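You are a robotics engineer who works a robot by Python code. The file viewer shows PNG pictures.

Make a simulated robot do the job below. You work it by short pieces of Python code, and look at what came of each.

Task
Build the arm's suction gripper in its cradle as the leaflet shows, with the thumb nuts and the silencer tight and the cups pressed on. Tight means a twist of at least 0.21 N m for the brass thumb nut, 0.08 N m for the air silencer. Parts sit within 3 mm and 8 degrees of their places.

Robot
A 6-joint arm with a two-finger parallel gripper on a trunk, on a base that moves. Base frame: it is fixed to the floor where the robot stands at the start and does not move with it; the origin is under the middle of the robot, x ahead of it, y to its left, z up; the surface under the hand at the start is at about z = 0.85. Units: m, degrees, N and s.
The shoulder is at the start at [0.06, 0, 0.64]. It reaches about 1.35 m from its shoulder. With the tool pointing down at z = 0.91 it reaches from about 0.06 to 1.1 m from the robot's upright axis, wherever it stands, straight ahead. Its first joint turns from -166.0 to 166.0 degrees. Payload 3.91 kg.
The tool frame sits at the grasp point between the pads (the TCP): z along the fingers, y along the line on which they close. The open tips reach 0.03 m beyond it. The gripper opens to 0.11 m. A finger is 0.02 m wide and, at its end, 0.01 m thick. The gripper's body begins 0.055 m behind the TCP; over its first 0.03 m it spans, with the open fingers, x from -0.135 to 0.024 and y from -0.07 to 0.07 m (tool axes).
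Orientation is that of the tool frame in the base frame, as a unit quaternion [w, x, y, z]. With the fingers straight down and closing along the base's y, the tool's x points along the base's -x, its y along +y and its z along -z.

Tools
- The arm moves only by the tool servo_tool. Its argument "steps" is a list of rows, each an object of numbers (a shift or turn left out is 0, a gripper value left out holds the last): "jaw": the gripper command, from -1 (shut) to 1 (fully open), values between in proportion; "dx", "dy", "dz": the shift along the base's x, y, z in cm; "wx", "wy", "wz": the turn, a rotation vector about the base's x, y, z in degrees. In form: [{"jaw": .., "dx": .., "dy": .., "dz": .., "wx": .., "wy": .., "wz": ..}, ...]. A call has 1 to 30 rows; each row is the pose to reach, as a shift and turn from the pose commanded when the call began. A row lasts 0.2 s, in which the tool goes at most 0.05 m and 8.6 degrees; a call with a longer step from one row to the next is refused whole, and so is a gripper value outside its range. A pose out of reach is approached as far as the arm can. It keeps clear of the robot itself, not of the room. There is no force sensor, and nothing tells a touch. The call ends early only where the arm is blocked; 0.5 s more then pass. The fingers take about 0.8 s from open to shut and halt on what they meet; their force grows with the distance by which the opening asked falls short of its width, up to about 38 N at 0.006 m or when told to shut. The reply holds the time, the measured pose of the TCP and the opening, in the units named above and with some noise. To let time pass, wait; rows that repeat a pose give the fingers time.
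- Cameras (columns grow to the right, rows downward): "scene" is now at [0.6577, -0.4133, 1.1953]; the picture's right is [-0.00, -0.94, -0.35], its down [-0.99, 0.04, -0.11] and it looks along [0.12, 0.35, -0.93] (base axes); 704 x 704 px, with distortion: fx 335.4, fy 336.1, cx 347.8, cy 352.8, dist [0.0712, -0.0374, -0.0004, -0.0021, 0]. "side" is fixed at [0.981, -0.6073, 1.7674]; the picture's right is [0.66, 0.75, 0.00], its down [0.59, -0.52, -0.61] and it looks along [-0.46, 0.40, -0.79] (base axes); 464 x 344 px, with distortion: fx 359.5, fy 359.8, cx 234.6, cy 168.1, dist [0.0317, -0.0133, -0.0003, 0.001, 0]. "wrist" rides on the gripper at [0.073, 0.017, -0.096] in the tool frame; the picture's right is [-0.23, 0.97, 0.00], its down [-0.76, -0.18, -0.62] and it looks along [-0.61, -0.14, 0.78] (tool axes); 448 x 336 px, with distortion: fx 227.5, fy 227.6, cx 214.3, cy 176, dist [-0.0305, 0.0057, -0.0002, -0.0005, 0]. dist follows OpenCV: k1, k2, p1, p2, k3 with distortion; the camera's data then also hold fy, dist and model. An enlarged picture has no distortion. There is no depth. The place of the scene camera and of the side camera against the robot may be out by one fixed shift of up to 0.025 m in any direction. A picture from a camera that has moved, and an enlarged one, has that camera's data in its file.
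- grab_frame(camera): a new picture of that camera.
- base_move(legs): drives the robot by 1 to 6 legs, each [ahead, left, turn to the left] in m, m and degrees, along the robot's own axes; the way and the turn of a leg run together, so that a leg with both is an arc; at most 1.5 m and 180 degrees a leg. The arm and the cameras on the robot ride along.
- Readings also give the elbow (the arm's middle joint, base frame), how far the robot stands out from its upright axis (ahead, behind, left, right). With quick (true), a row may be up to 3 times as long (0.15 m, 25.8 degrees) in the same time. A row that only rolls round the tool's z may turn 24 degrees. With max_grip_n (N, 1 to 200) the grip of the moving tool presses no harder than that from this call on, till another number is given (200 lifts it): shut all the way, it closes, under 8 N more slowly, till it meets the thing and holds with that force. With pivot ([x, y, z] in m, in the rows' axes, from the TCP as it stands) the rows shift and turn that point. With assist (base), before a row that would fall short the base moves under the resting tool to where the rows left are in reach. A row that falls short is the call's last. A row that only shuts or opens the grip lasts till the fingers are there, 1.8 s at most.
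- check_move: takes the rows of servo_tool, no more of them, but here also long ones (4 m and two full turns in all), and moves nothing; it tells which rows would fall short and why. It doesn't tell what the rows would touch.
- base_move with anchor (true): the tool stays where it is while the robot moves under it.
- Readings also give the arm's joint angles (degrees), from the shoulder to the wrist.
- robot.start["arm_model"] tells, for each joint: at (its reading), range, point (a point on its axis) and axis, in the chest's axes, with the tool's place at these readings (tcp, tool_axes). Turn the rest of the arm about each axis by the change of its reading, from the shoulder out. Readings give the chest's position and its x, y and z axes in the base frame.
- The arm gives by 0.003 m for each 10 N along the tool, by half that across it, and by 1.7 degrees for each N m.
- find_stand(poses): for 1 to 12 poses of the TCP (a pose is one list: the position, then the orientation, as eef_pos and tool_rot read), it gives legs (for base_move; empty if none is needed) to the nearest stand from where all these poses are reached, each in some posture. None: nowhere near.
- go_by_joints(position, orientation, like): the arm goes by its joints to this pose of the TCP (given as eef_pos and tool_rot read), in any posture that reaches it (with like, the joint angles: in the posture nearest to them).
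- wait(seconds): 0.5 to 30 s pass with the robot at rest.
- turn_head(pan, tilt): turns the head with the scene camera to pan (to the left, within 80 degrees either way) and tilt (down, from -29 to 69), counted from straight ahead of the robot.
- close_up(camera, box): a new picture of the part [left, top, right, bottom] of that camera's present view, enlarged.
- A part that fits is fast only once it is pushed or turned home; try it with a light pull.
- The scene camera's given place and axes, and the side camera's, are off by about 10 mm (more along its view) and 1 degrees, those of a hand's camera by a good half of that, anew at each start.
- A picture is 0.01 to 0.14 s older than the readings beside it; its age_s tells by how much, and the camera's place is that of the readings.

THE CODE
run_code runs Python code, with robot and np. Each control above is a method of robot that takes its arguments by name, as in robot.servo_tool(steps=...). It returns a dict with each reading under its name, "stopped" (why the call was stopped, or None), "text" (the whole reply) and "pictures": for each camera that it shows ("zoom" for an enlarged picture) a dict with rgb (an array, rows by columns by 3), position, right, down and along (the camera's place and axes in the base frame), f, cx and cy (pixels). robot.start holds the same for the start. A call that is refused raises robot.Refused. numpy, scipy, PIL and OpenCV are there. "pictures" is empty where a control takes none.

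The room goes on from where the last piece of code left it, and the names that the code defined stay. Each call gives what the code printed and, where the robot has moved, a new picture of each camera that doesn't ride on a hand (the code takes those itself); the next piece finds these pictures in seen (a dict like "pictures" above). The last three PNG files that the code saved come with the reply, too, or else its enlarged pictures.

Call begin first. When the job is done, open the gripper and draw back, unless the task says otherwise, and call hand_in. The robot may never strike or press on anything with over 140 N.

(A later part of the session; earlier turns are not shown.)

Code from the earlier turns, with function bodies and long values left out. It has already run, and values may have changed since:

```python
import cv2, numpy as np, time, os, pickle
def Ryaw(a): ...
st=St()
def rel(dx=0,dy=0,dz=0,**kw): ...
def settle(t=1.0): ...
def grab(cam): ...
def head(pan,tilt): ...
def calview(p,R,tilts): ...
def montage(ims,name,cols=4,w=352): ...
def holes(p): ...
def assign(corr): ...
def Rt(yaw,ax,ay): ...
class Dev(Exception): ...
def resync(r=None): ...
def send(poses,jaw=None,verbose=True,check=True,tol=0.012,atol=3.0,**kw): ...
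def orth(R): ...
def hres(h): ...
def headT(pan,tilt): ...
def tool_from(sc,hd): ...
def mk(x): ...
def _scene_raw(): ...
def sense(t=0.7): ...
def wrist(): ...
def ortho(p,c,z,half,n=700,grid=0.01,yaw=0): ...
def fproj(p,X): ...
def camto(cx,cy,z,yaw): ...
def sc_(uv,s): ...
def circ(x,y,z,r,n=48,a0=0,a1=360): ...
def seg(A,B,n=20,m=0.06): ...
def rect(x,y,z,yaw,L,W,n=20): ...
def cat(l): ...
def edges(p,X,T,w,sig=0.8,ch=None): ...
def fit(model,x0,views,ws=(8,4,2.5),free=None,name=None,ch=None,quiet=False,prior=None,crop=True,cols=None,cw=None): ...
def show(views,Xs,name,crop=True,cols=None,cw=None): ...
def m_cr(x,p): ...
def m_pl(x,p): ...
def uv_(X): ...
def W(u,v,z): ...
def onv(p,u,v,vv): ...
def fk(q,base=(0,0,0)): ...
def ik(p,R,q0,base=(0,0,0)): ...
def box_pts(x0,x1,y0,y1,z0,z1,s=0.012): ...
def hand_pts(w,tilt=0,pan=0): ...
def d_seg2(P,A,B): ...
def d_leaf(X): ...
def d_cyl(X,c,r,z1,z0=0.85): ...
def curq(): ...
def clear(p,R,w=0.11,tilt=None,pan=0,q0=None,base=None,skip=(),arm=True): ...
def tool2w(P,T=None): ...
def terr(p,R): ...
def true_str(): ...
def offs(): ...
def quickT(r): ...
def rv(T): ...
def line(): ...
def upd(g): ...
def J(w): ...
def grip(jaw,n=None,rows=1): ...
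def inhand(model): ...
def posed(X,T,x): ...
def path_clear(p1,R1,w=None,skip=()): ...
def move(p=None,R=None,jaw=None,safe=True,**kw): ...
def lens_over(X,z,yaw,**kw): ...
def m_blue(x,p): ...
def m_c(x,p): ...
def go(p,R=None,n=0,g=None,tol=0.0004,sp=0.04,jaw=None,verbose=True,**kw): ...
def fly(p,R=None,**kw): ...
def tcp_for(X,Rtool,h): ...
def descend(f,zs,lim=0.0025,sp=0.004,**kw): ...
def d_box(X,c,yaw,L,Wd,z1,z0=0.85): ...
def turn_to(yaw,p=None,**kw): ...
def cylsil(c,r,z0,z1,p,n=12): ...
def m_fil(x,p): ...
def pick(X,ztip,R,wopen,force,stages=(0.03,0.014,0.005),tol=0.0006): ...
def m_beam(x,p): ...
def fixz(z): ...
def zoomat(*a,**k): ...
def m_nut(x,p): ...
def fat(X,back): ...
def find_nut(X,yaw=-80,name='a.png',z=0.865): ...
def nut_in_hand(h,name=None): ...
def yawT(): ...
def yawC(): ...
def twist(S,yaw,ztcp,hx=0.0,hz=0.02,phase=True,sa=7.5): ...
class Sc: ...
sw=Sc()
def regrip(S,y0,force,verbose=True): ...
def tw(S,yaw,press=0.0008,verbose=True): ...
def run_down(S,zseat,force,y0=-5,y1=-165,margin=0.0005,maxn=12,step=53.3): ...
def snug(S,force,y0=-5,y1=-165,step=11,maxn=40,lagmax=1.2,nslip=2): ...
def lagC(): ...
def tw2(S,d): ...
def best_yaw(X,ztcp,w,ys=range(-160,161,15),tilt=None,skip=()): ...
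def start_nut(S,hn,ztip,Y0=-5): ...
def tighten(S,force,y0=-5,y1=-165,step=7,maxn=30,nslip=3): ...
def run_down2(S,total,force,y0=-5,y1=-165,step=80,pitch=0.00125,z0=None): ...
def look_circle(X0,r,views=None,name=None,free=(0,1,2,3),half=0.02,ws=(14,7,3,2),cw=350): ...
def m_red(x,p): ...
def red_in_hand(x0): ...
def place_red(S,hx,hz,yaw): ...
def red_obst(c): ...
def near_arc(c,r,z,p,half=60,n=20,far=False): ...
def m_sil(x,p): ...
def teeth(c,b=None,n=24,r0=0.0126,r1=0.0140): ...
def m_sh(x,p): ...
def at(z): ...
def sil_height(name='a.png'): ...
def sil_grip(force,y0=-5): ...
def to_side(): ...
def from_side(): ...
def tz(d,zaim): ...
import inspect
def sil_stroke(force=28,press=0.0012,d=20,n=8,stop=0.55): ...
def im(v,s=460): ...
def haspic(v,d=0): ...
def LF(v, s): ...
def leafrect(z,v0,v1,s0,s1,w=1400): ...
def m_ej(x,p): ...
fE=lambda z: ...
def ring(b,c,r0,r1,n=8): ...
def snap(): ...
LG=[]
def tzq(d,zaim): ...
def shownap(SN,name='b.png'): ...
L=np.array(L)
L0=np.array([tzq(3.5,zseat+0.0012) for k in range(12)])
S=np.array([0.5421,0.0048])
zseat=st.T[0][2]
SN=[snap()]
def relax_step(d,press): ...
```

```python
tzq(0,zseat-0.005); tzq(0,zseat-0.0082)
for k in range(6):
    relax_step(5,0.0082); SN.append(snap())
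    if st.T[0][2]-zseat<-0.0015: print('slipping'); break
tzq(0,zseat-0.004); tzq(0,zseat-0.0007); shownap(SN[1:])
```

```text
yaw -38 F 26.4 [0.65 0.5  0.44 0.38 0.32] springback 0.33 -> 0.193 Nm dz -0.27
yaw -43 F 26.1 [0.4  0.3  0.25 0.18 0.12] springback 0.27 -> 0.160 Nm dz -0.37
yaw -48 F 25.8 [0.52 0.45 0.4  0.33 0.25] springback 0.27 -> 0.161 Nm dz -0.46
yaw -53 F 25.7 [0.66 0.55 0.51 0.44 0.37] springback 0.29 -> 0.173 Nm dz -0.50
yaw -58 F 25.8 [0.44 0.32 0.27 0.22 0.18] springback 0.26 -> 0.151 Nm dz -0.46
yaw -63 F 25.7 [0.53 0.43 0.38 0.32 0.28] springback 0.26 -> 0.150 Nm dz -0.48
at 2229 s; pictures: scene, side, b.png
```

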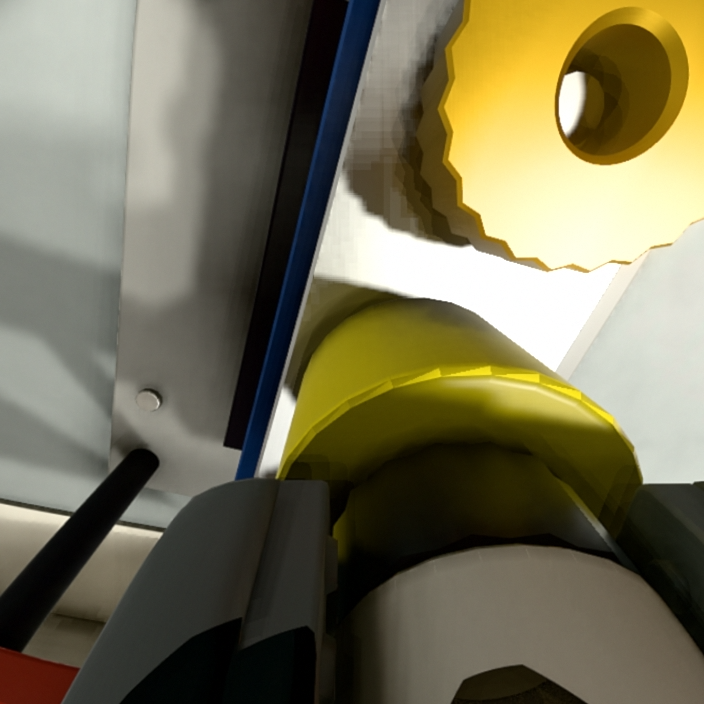

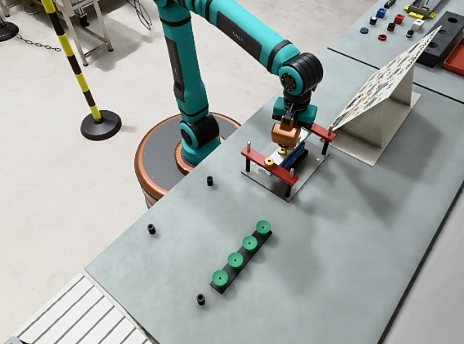

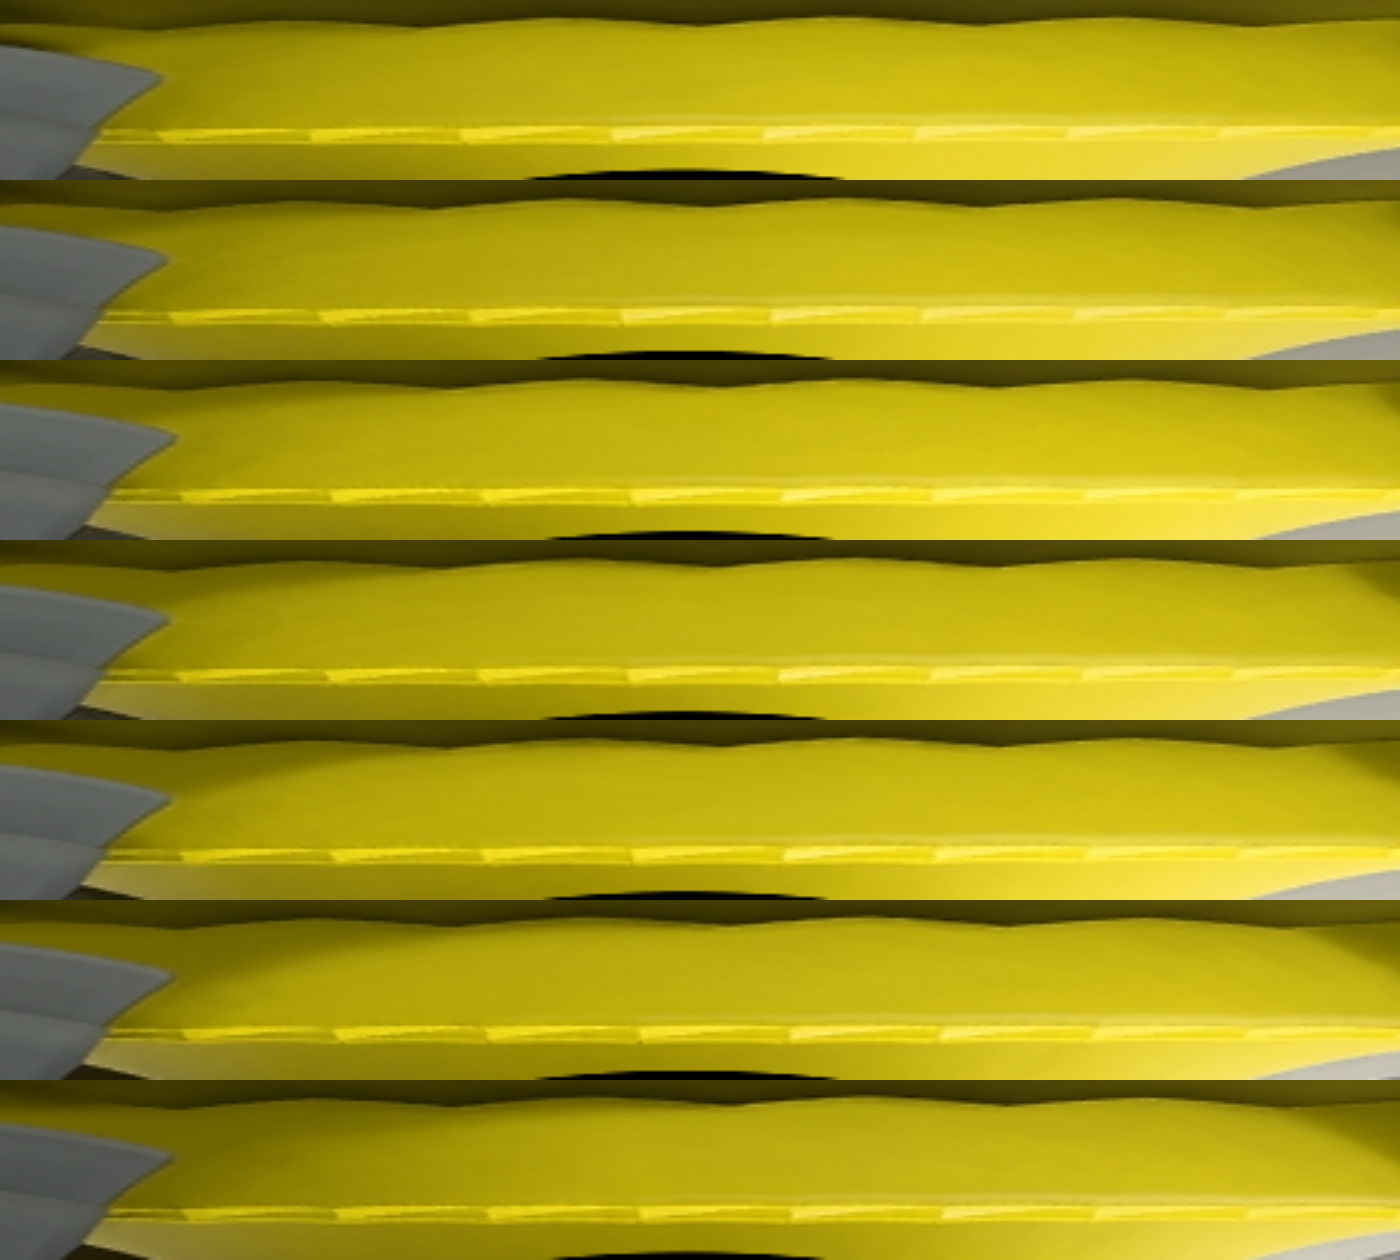

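```python
sh=sil_height(); S=sh[:2].copy()
R=Ryaw(-80); go([S[0],S[1],1.04],R,jaw=J(0.05),verbose=False); st.yaw=-80
st.skip=[('fing','beamC'),('fing','yel')]
for z in (1.01,0.99,0.98): go([S[0],S[1],z],R,sp=0.01,verbose=False)
go([S[0],S[1],0.974],R,sp=0.004,n=2,tol=0.0006)
grip(-1,200); sense(0.5); z0=st.T[0][2]; print(st.last['width'],z0)
ims=[]
for dz in (-0.002,-0.005,-0.0075,-0.003,0,0.001,0.002,0.003,0.004,0.002,0,-0.001):
    e=go([S[0],S[1],z0+dz],R,g=0,sp=0.003,verbose=False); print('aim %.1f true %.2f  e'%(dz*1000,(dz+e[2])*1000),np.round(e*1000,2))
    if dz in (0,0.004): ims.append(zoomat([S[0],S[1],0.94],0.04,'wrist'))
montage(ims,'b.png',3,460)
```

```text
fit [0.54225, 0.00487, 0.98828, 0.01096, 0.97186] n 114 med px 0.63 inl 0.68
true p [0.54228, 0.00453, 0.97344] yaw -79.93 zax [0.0002, 0.0008] w 0.0494 | true-aim mm [ 0.03 -0.35 -0.56] [ 0.05 -0.01  0.07]
grip: true p [0.54218, 0.00442, 0.97336] yaw -79.93 zax [-0.0004, 0.001] w 0.0327
0.0327 0.9733609673562742
aim -2.0 true -0.00  e [ 0.02 -0.35  2.  ]
aim -5.0 true -0.00  e [ 0.12 -0.35  5.  ]
aim -7.5 true -0.01  e [ 0.02 -0.35  7.49]
aim -3.0 true 0.03  e [ 0.13 -0.25  3.03]
aim 0.0 true 0.03  e [ 0.13 -0.25  0.03]
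aim 1.0 true 0.03  e [ 0.13 -0.25 -0.97]
aim 2.0 true 0.04  e [ 0.24 -0.15 -1.96]
aim 3.0 true 0.03  e [ 0.24 -0.15 -2.97]
aim 4.0 true 0.19  e [ 0.71 -0.05 -3.81]
aim 2.0 true 0.09  e [ 0.4  -0.15 -1.91]
aim 0.0 true 0.03  e [ 0.3  -0.05  0.03]
aim -1.0 true 0.02  e [ 0.3  -0.05  1.02]
at 2260 s; pictures: scene, side, a.png, b.png
```

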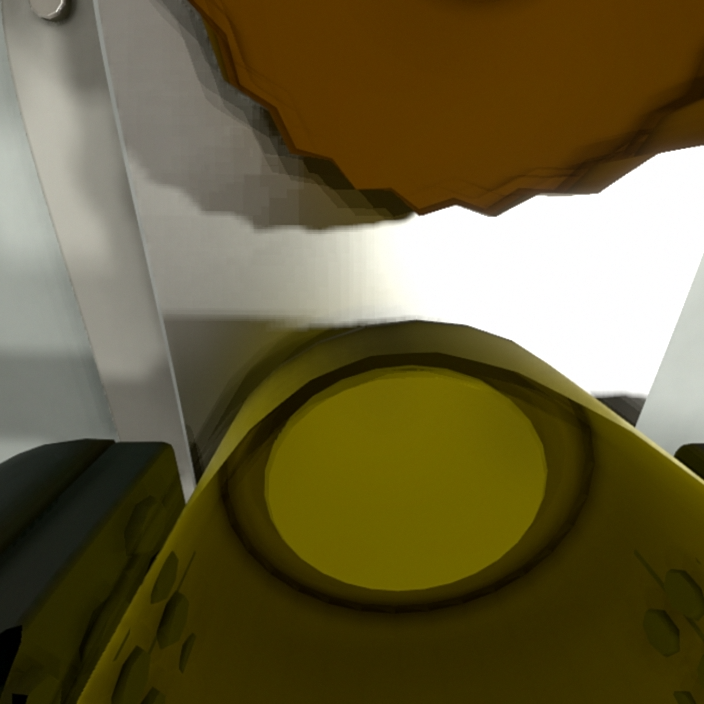

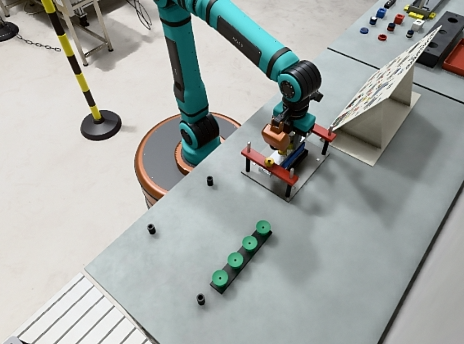

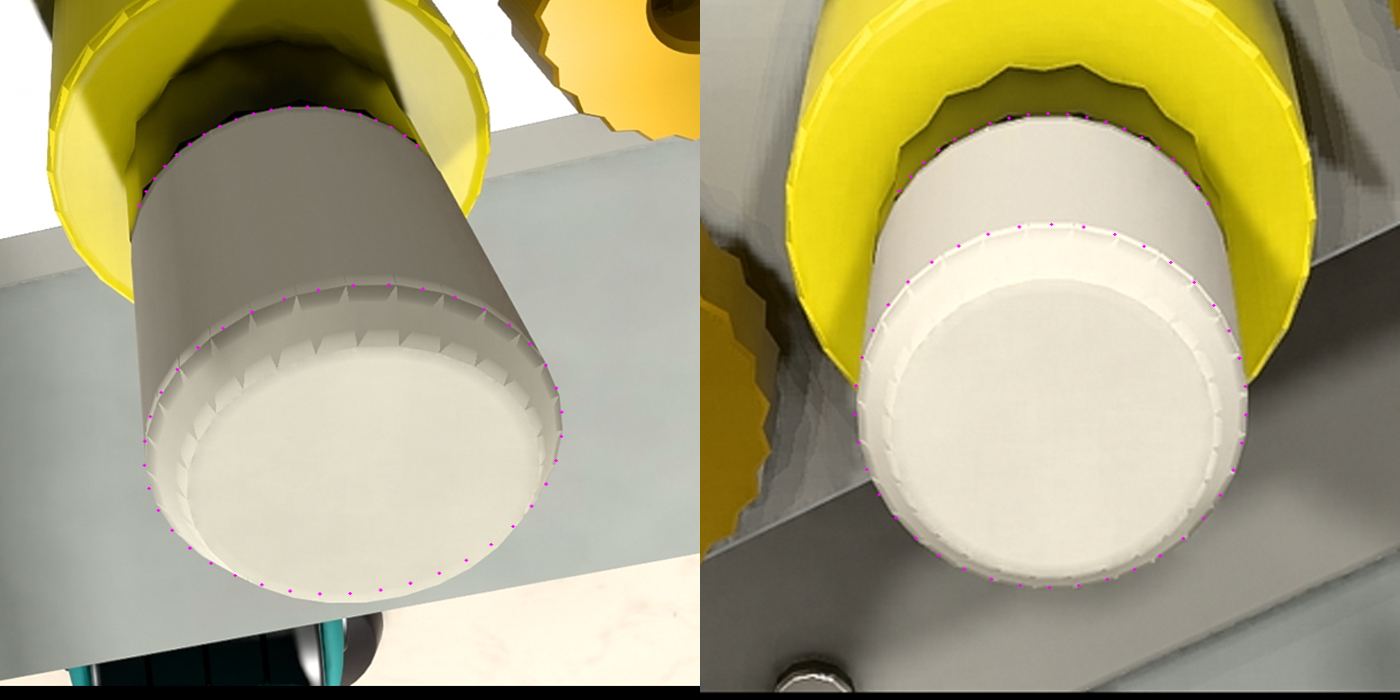

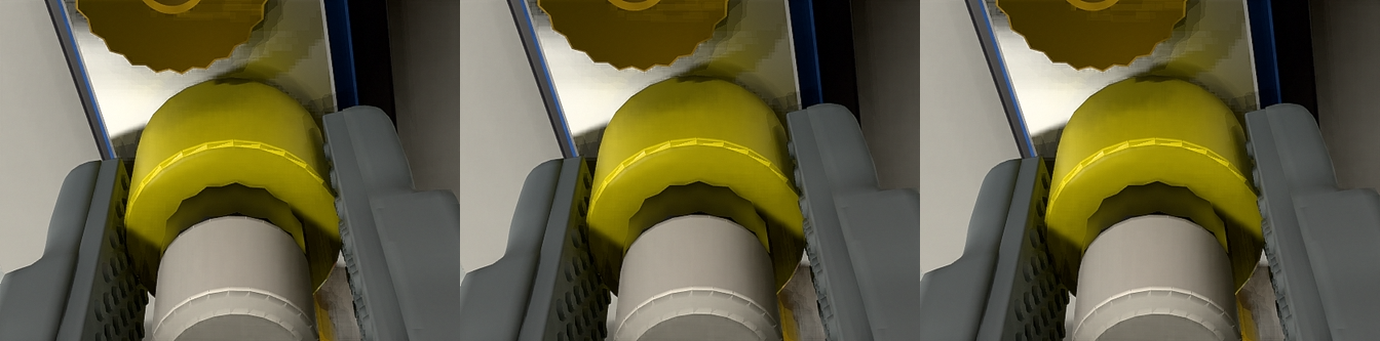

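```python
grip(J(0.05),rows=2); go([S[0],S[1],1.02],g=0,sp=0.01,verbose=False)
st.skip=[('fing','beamC'),('fing','nutA'),('fing','nutB'),('fing','yel')]
sh=sil_height(); S=sh[:2].copy()
sil_grip(200,-90); zseat=st.T[0][2]
SN=[snap()]
for k in range(6):
    relax_step(-5,0.0008); SN.append(snap())
shownap(SN)
```

```text
grip: true p [0.54237, 0.00571, 0.97139] yaw -80.41 zax [-0.0008, -0.0003] w 0.0495
fit [0.54252, 0.00515, 0.98829, 0.01096, 0.97185] n 113 med px 0.70 inl 0.65
regrip h [ 0.11  0.12 33.65] w 0.0211 lag -0.05 ph 17.4
yaw -85 F 2.4 [0.11 0.15 0.15 0.16 0.16] springback -0.05 -> -0.028 Nm dz -0.09
yaw -80 F 2.4 [0.23 0.27 0.28 0.29 0.3 ] springback -0.07 -> -0.041 Nm dz -0.08
yaw -75 F 2.2 [-0.23 -0.2  -0.19 -0.18 -0.16] springback -0.07 -> -0.041 Nm dz -0.15
yaw -70 F 2.4 [-0.11 -0.05 -0.04 -0.04 -0.03] springback -0.07 -> -0.044 Nm dz -0.07
yaw -65 F 2.3 [0.06 0.06 0.04 0.04 0.04] springback 0.02 -> 0.015 Nm dz -0.12
yaw -60 F 2.6 [0.17 0.2  0.2  0.21 0.21] springback -0.04 -> -0.023 Nm dz -0.01
at 2306 s; pictures: scene, side, a.png, b.png
```

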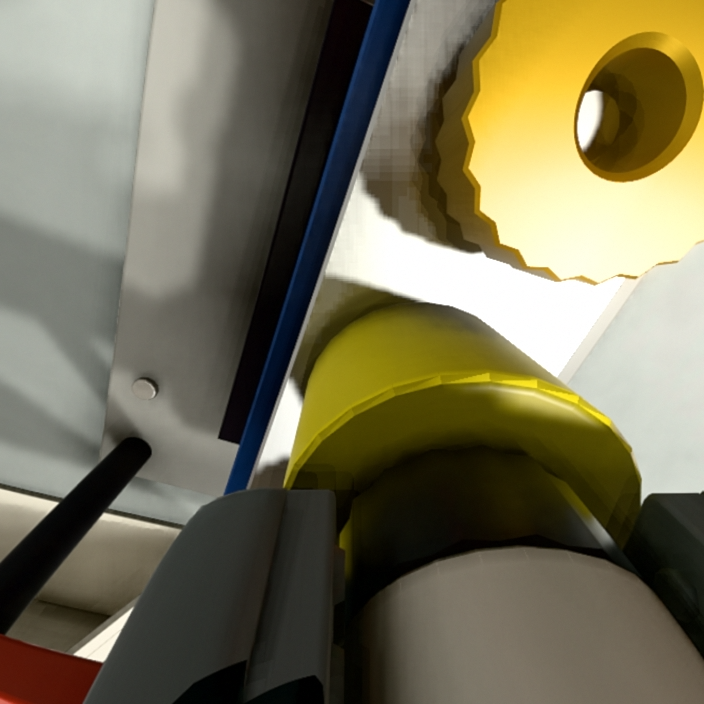

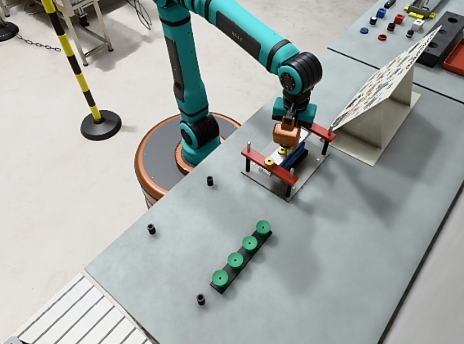

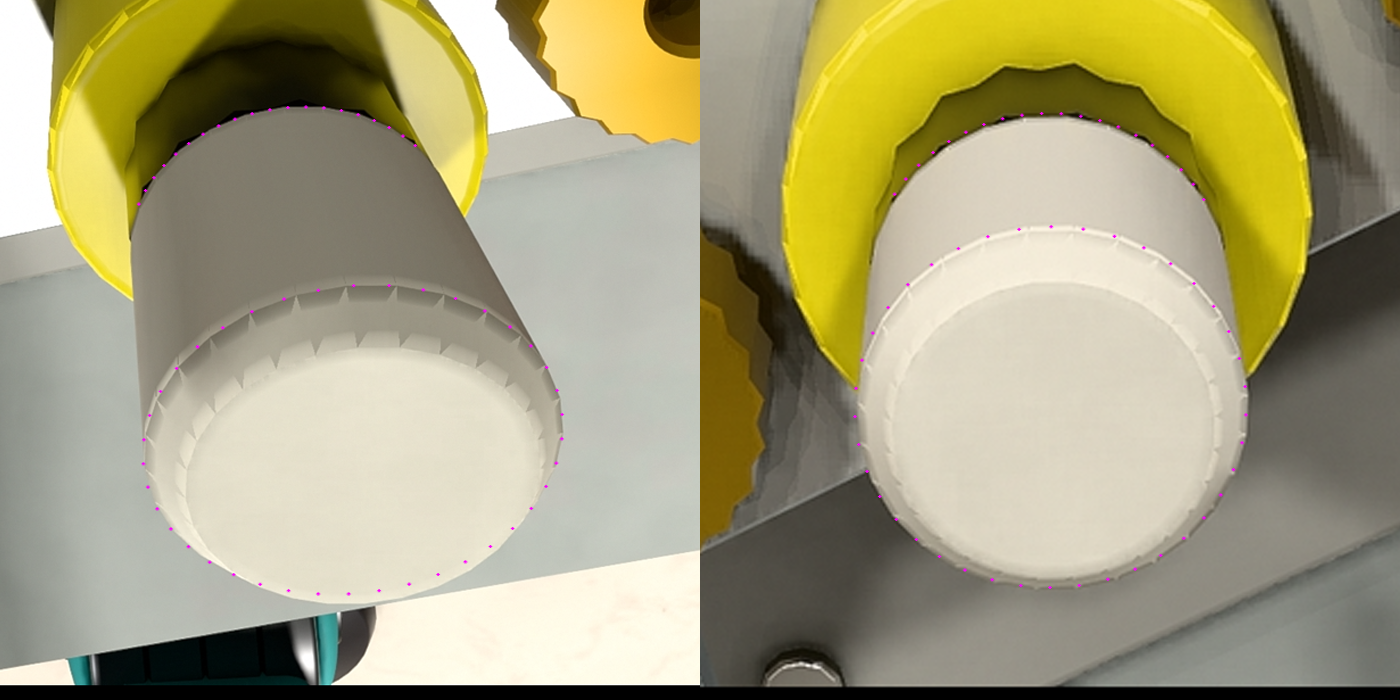

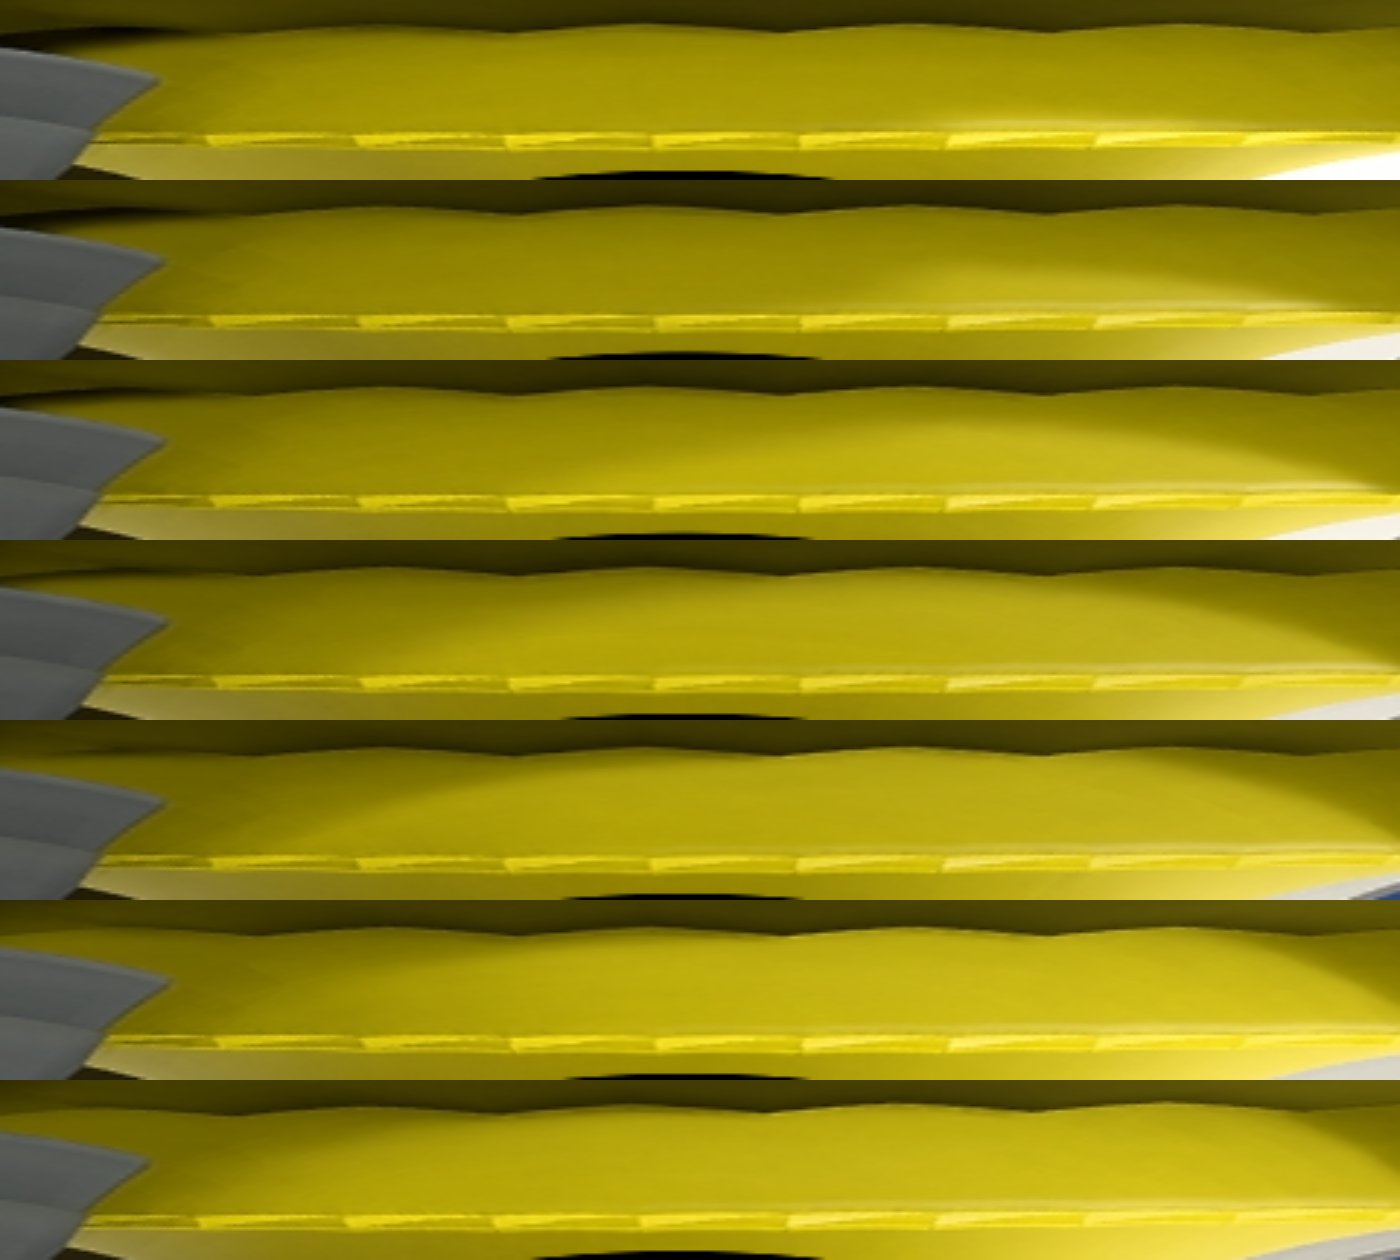

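```python
for dz in (0,0.001,0.002,0.003,0.0015,0,-0.001):
    r=tzq(0,zseat+dz); print('aim %.1f true %.2f'%(dz*1000,r[4]))
    if r[4]>1.5: tzq(0,zseat); tzq(0,zseat-0.001); break
```

```text
aim 0.0 true -0.03
aim 1.0 true 0.60
aim 2.0 true 1.27
aim 3.0 true 2.25
at 2312 s; pictures: scene, side
```

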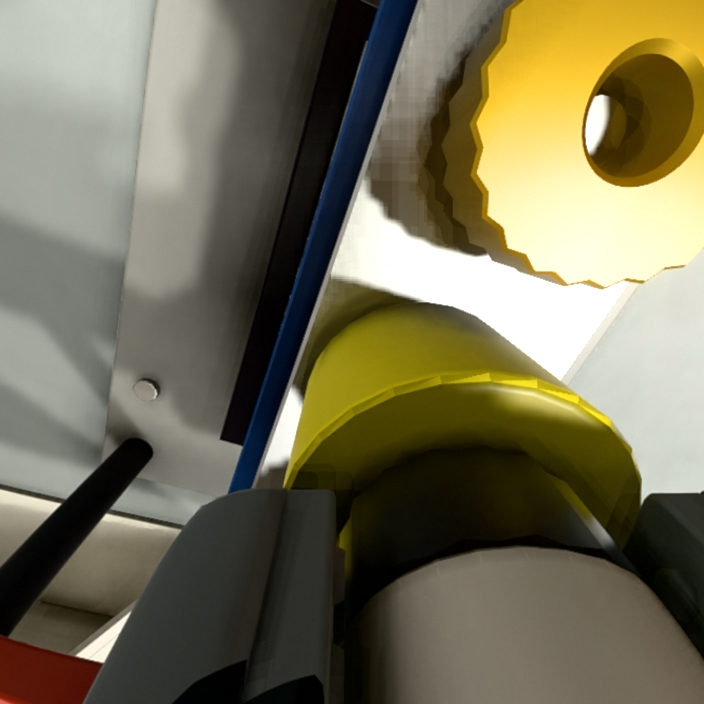

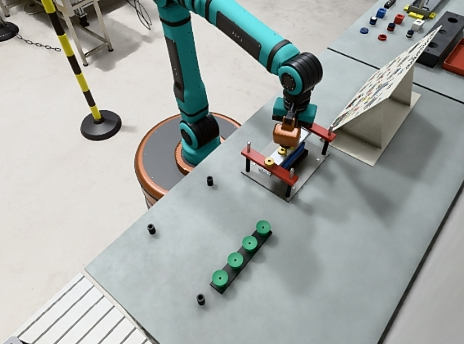

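```python
sh=sil_height(); S=np.array([0.5423,0.0049])
sw.hz0=0.0345
sil_grip(200,-110); zseat=st.T[0][2]
SN=[snap()]
tzq(0,zseat-0.005); tzq(0,zseat-0.0095)
for k in range(6):
    r=tzq(-5,zseat-0.0095); print(np.round(r,2)); SN.append(snap())
    if r[4]<-0.0022*1000: print('slipping'); break
tzq(0,zseat-0.005); tzq(0,zseat-0.002+r[4]/1000)
shownap(SN)
```

```text
fit [0.54259, 0.00507, 0.98828, 0.01096, 0.97187] n 112 med px 0.71 inl 0.68
regrip h [ 0.01 -0.22 34.79] w 0.0207 lag 0.04 ph 22.5
DEVIATION 0.01207495340197349 0.5619540229248996 None 
 time_s: 2326.9
eef_pos: [0.5417, 0.0057, 0.9969]
tool_rot: [0.0, 0.818, 0.575, 0.002]
width: 0.0207
joint angles: [-0.6, -11.0, 0.0, 108.7, 0.0, 82.1, 110.5]
elbow: [-0.0098, -0.0006, 1.2313]
joints allow a turn about the tool's z of: [60.0, -280.0]
robot x, y, heading: [-0.0019, 0.0019, 0.1]
stands out: [0.607, 0.305, 0.305, 0.305]
chest position: [0.0609, -0.0004, 0.6394]
chest axes: [[1.0, 0.0, -0.0011], [0.0, 1.0, 0.0], [0.0011, 0.0, 1.0]]
head pan, tilt: [0.1, 22.0]
Traceback (most recent call last):
  File "code113", line 14, in tzq
    move(p+dp,dR*R,verbose=False,sa=7.5); st.Rt=R; st.pt=p; sense(0); l0=lagC(); sense(0.5); sw.turned+=d
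    ~~~~^^^^^^^^^^^^^^^^^^^^^^^^^^^^^^^^
  File "code36", line 15, in move
    return _move0(p,R,jaw,**kw)
  File "code5", line 34, in move
    return send(P,jaw,verbose,**kw)
  File "code16", line 31, in send
    print('DEVIATION',ep,ea,r['stopped'],'\n',r['text']); resync(r); raise Dev('deviation')
                                                                     ^^^^^^^^^^^^^^^^^^^^^^
Dev: deviation
at 2327 s; pictures: scene, side, a.png
```

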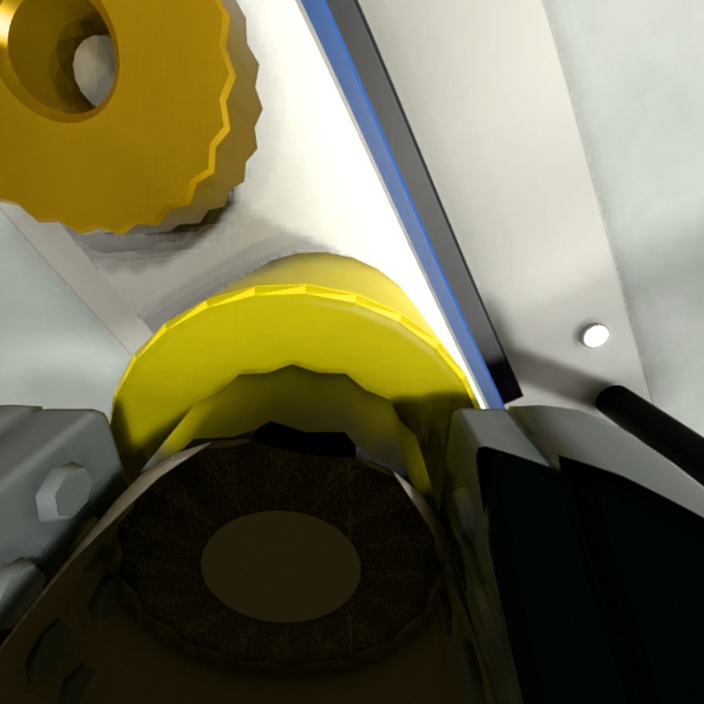

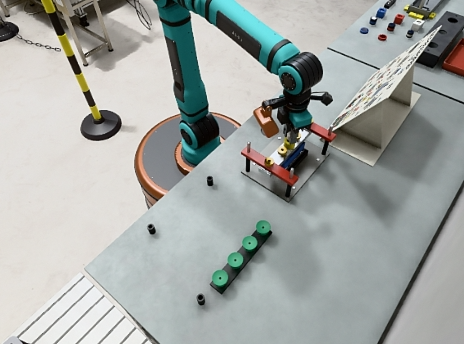

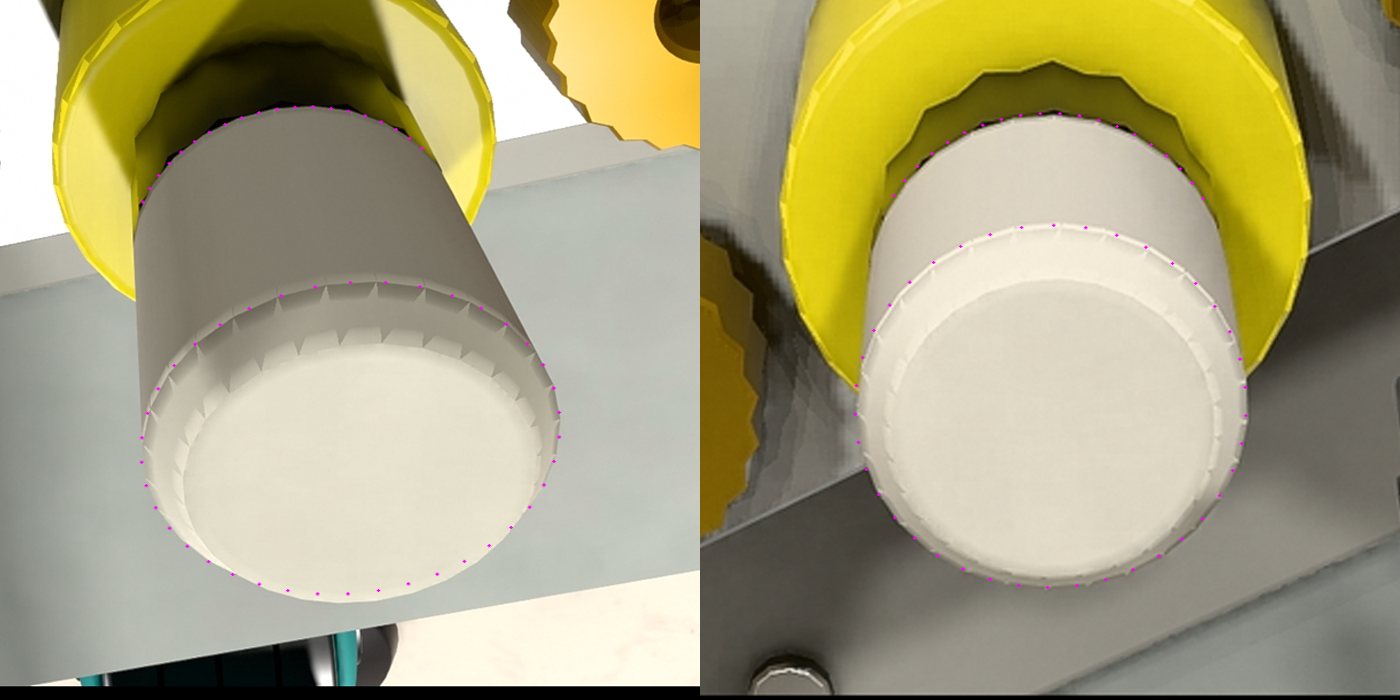

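```python
R=Ryaw(st.yaw); print(st.yaw)
st.p=np.array([S[0],S[1],zseat-0.0095])-R.apply([sw.hx,0,0])+st.off[0]; st.R=st.off[1]*R
def tzq(d,zaim):
    st.yaw-=d; R=Ryaw(st.yaw); p=np.array([S[0],S[1],zaim])-R.apply([sw.hx,0,0]); dp,dR=st.off
    move(p+dp,dR*R,verbose=False,sa=7.5,tol=0.018); st.Rt=R; st.pt=p; sense(0); l0=lagC(); sense(0.5); sw.turned+=d
    LG.append((st.yaw,(st.T[0][2]-zaim)/0.0003,l0,lagC(),(st.T[0][2]-zseat)*1000)); return LG[-1]
for k in range(6):
    r=tzq(-5,zseat-0.0095); print(np.round(r,2)); SN.append(snap())
    if r[4]<-2.2: print('slipping'); break
print(np.round(tzq(0,zseat-0.005),2),np.round(tzq(0,zseat-0.001+r[4]/1000),2))
shownap(SN)
```

```text
-110
[-105.     31.04   -0.23   -0.13   -0.19]
[-100.     31.06   -0.41   -0.34   -0.18]
[-95.    31.1   -0.26  -0.16  -0.17]
[-90.    30.79   0.05   0.13  -0.26]
[-85.    30.77   0.07   0.11  -0.27]
[-80.    30.86   0.08   0.12  -0.24]
[-80.    16.12   0.13   0.15  -0.16] [-80.     3.72   0.17   0.17  -0.13]
at 2336 s; pictures: scene, side, b.png
```

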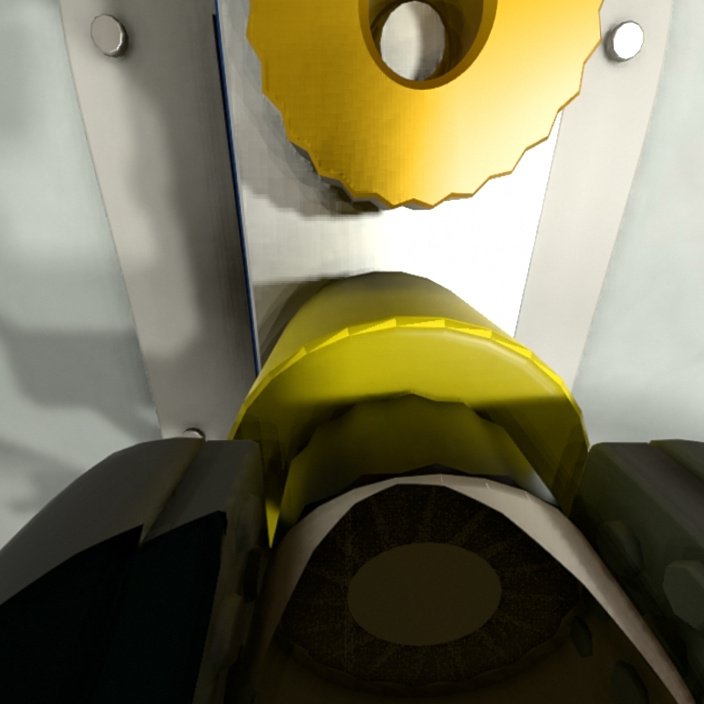

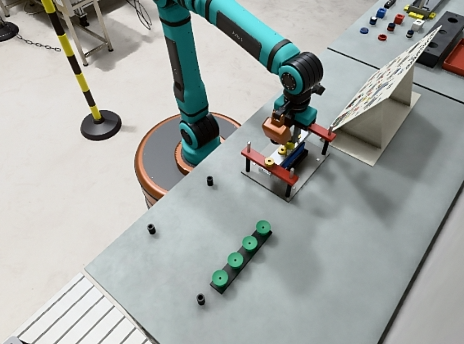

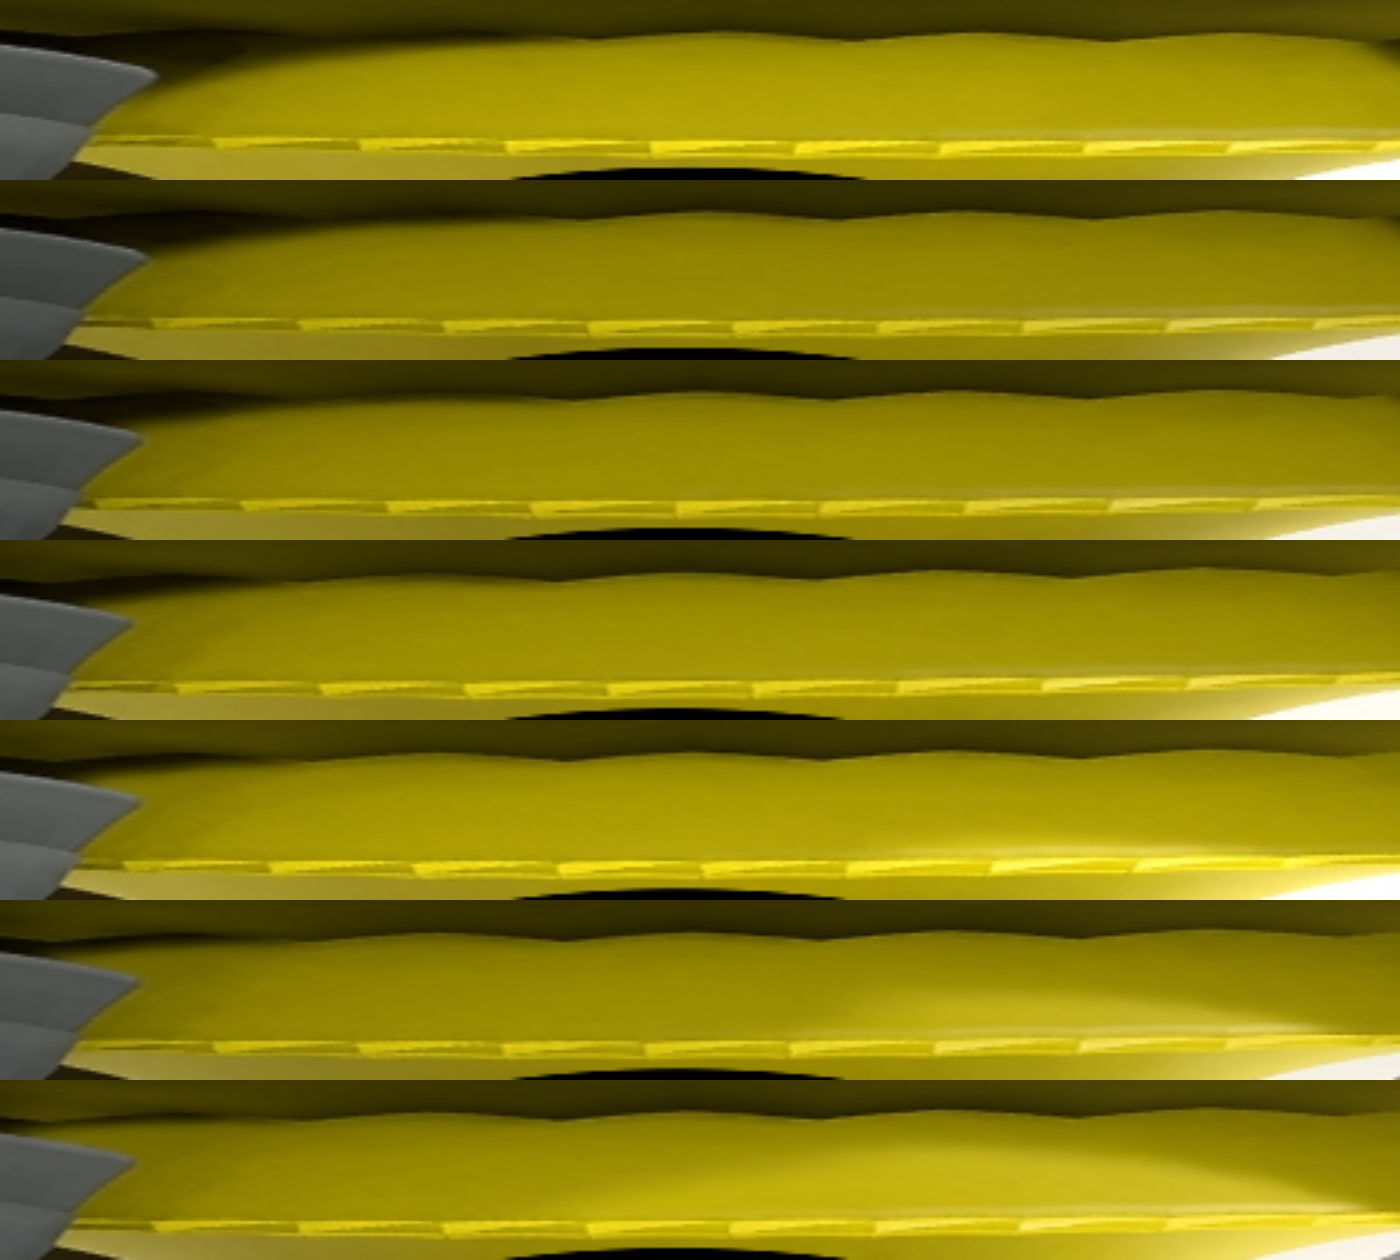

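```python
SN=[snap()]
tzq(0,zseat-0.004)
for k in range(5):
    r=tzq(-9,zseat-0.004); print(np.round(r,2)); SN.append(snap())
tzq(0,zseat-0.0005); shownap(SN)
sh=sil_height(); S=sh[:2].copy()
def ej_grip(yaw=-80):
    R=Ryaw(yaw); go([S[0],S[1],1.04],R,jaw=J(0.05),verbose=False); st.yaw=yaw
    for z in (1.01,0.99,0.98): go([S[0],S[1],z],R,sp=0.01,verbose=False)
    go([S[0],S[1],0.974],R,sp=0.004,n=2,tol=0.0006,verbose=False)
    grip(-1,200); sense(0.5); return st.T[0].copy(),R
def zseq(p0,R,dzs,lift=0.0015):
    for dz in dzs:
        e=go(p0+[0,0,dz],R,g=0,sp=0.003,verbose=False); print('  aim %.1f true %.2f  e'%(dz*1000,(dz+e[2])*1000),np.round(e*1000,2))
p0,R=ej_grip()
zseq(p0,R,(-0.003,-0.006,-0.0075,-0.003,0,0.001,0.002,0.0025,0.001,0))
grip(J(0.05),rows=2); go([S[0],S[1],1.02],g=0,sp=0.01,verbose=False)
sh=sil_height(); S=sh[:2].copy()
```

```text
[-71.    13.     0.09   0.14  -0.1 ]
[-62.    13.02   0.1    0.15  -0.1 ]
[-53.    13.34   0.12   0.17   0.  ]
[-44.    13.36   0.16   0.21   0.01]
[-35.    13.44   0.07   0.15   0.03]
fit [0.54208, 0.00568, 0.98849, 0.01096, 0.97205] n 116 med px 0.61 inl 0.66
grip: true p [0.54211, 0.00533, 0.97329] yaw -79.96 zax [0.002, 0.0001] w 0.0324
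  aim -3.0 true 0.01  e [-0.   -0.    3.01]
  aim -6.0 true 0.00  e [0.1 0.  6. ]
  aim -7.5 true 0.00  e [0.  0.  7.5]
  aim -3.0 true -0.04  e [ 0.11 -0.1   2.96]
  aim 0.0 true -0.02  e [ 0.19 -0.5  -0.02]
  aim 1.0 true -0.03  e [ 0.21 -0.5  -1.03]
  aim 2.0 true -0.03  e [ 0.22 -0.5  -2.03]
  aim 2.5 true 0.04  e [ 0.22 -0.5  -2.46]
  aim 1.0 true 0.02  e [ 0.02 -0.5  -0.98]
  aim 0.0 true 0.02  e [ 0.12 -0.5   0.02]
grip: true p [0.54224, 0.00464, 0.97322] yaw -79.99 zax [0.0009, 0.0005] w 0.0502
fit [0.54226, 0.00474, 0.98858, 0.01096, 0.97215] n 113 med px 0.59 inl 0.72
at 2382 s; pictures: scene, side, b.png, a.png
```

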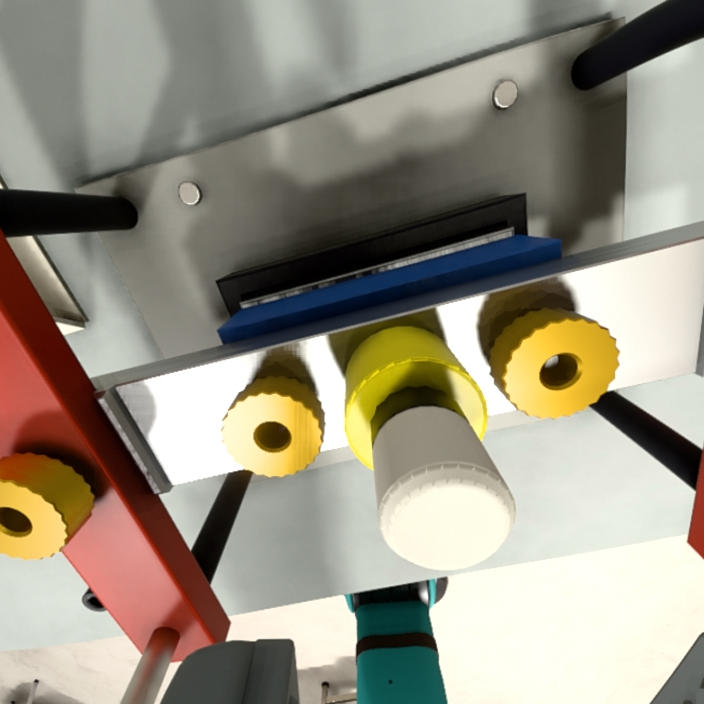

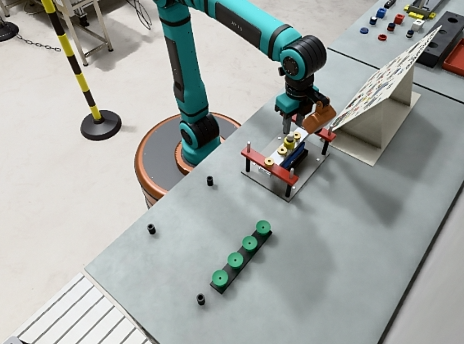

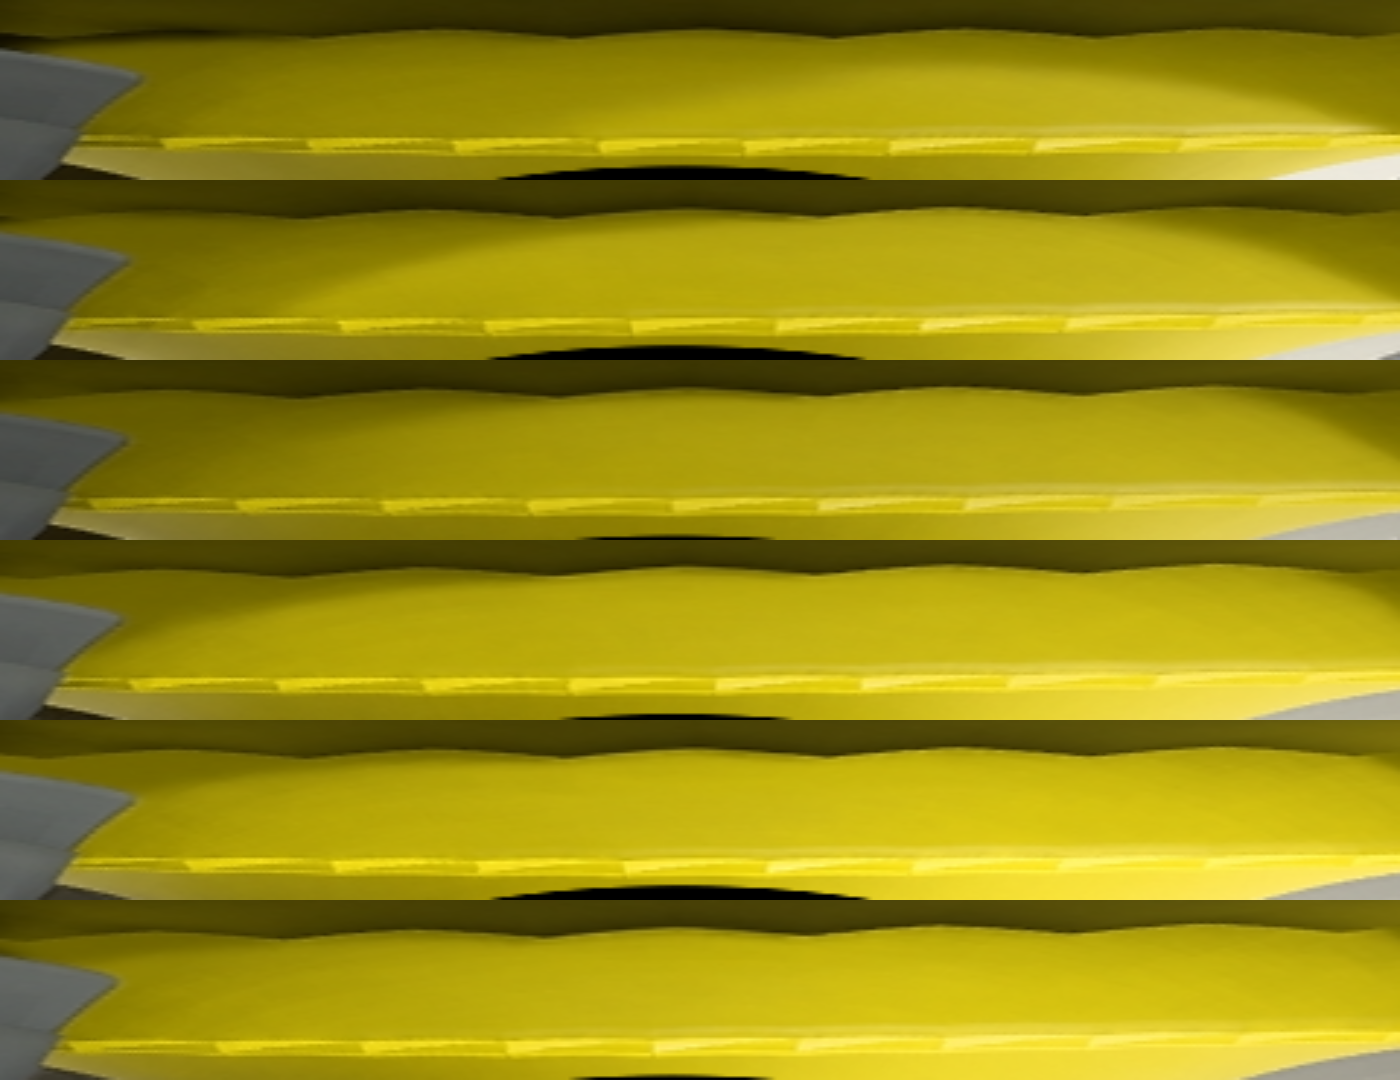

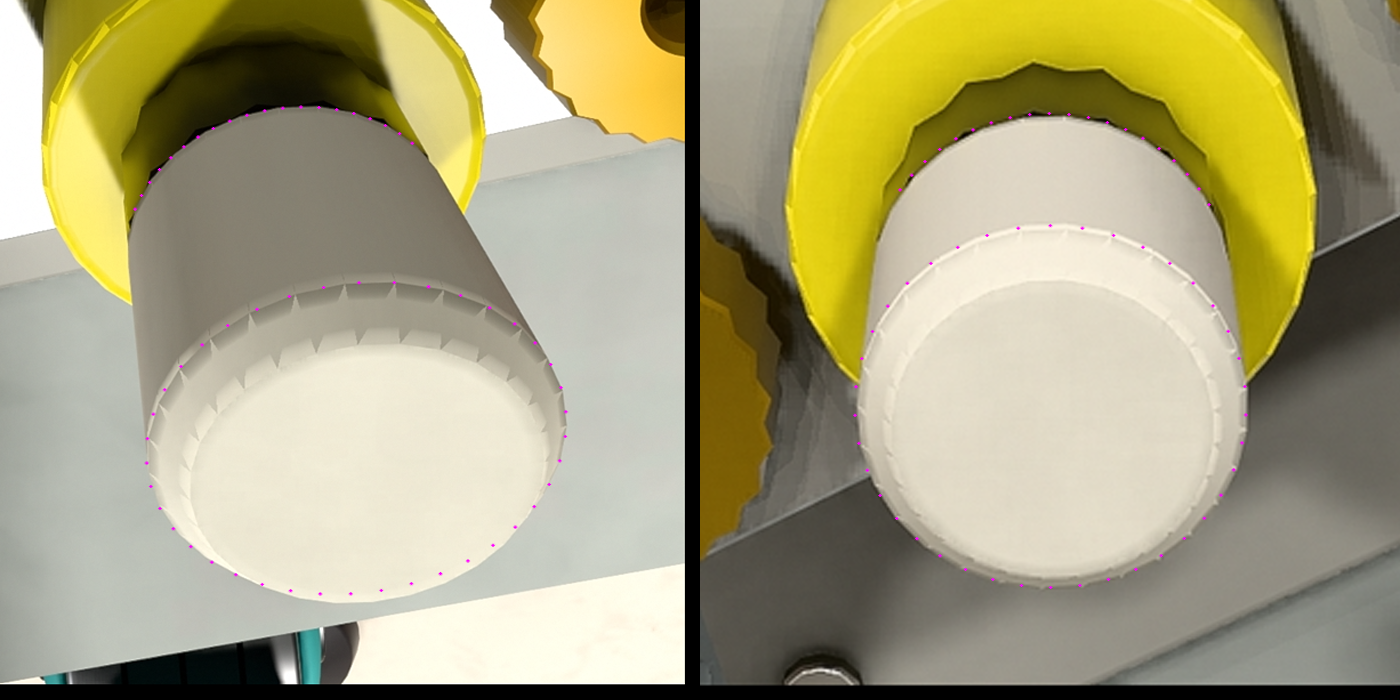

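```python
sw.hz0=0.0335
sil_grip(25,-10); zseat=st.T[0][2]
def pull(d=0.002):
    r1=tzq(0,zseat+d/2); r=tzq(0,zseat+d); print('pull %.1f: rose %.2f'%(d*1000,r[4])); tzq(0,zseat); return r[4]<0.4
ok=pull()
SN=[snap()]
if ok:
    for k in range(4):
        print(np.round(tzq(9,zseat-0.0003),2)); SN.append(snap())
    ok=pull()
shownap(SN)
```

```text
regrip h [ 0.15 -0.02 34.06] w 0.021 lag 0.07 ph 19.7
pull 2.0: rose 2.53
at 2392 s; pictures: scene, side, b.png
```

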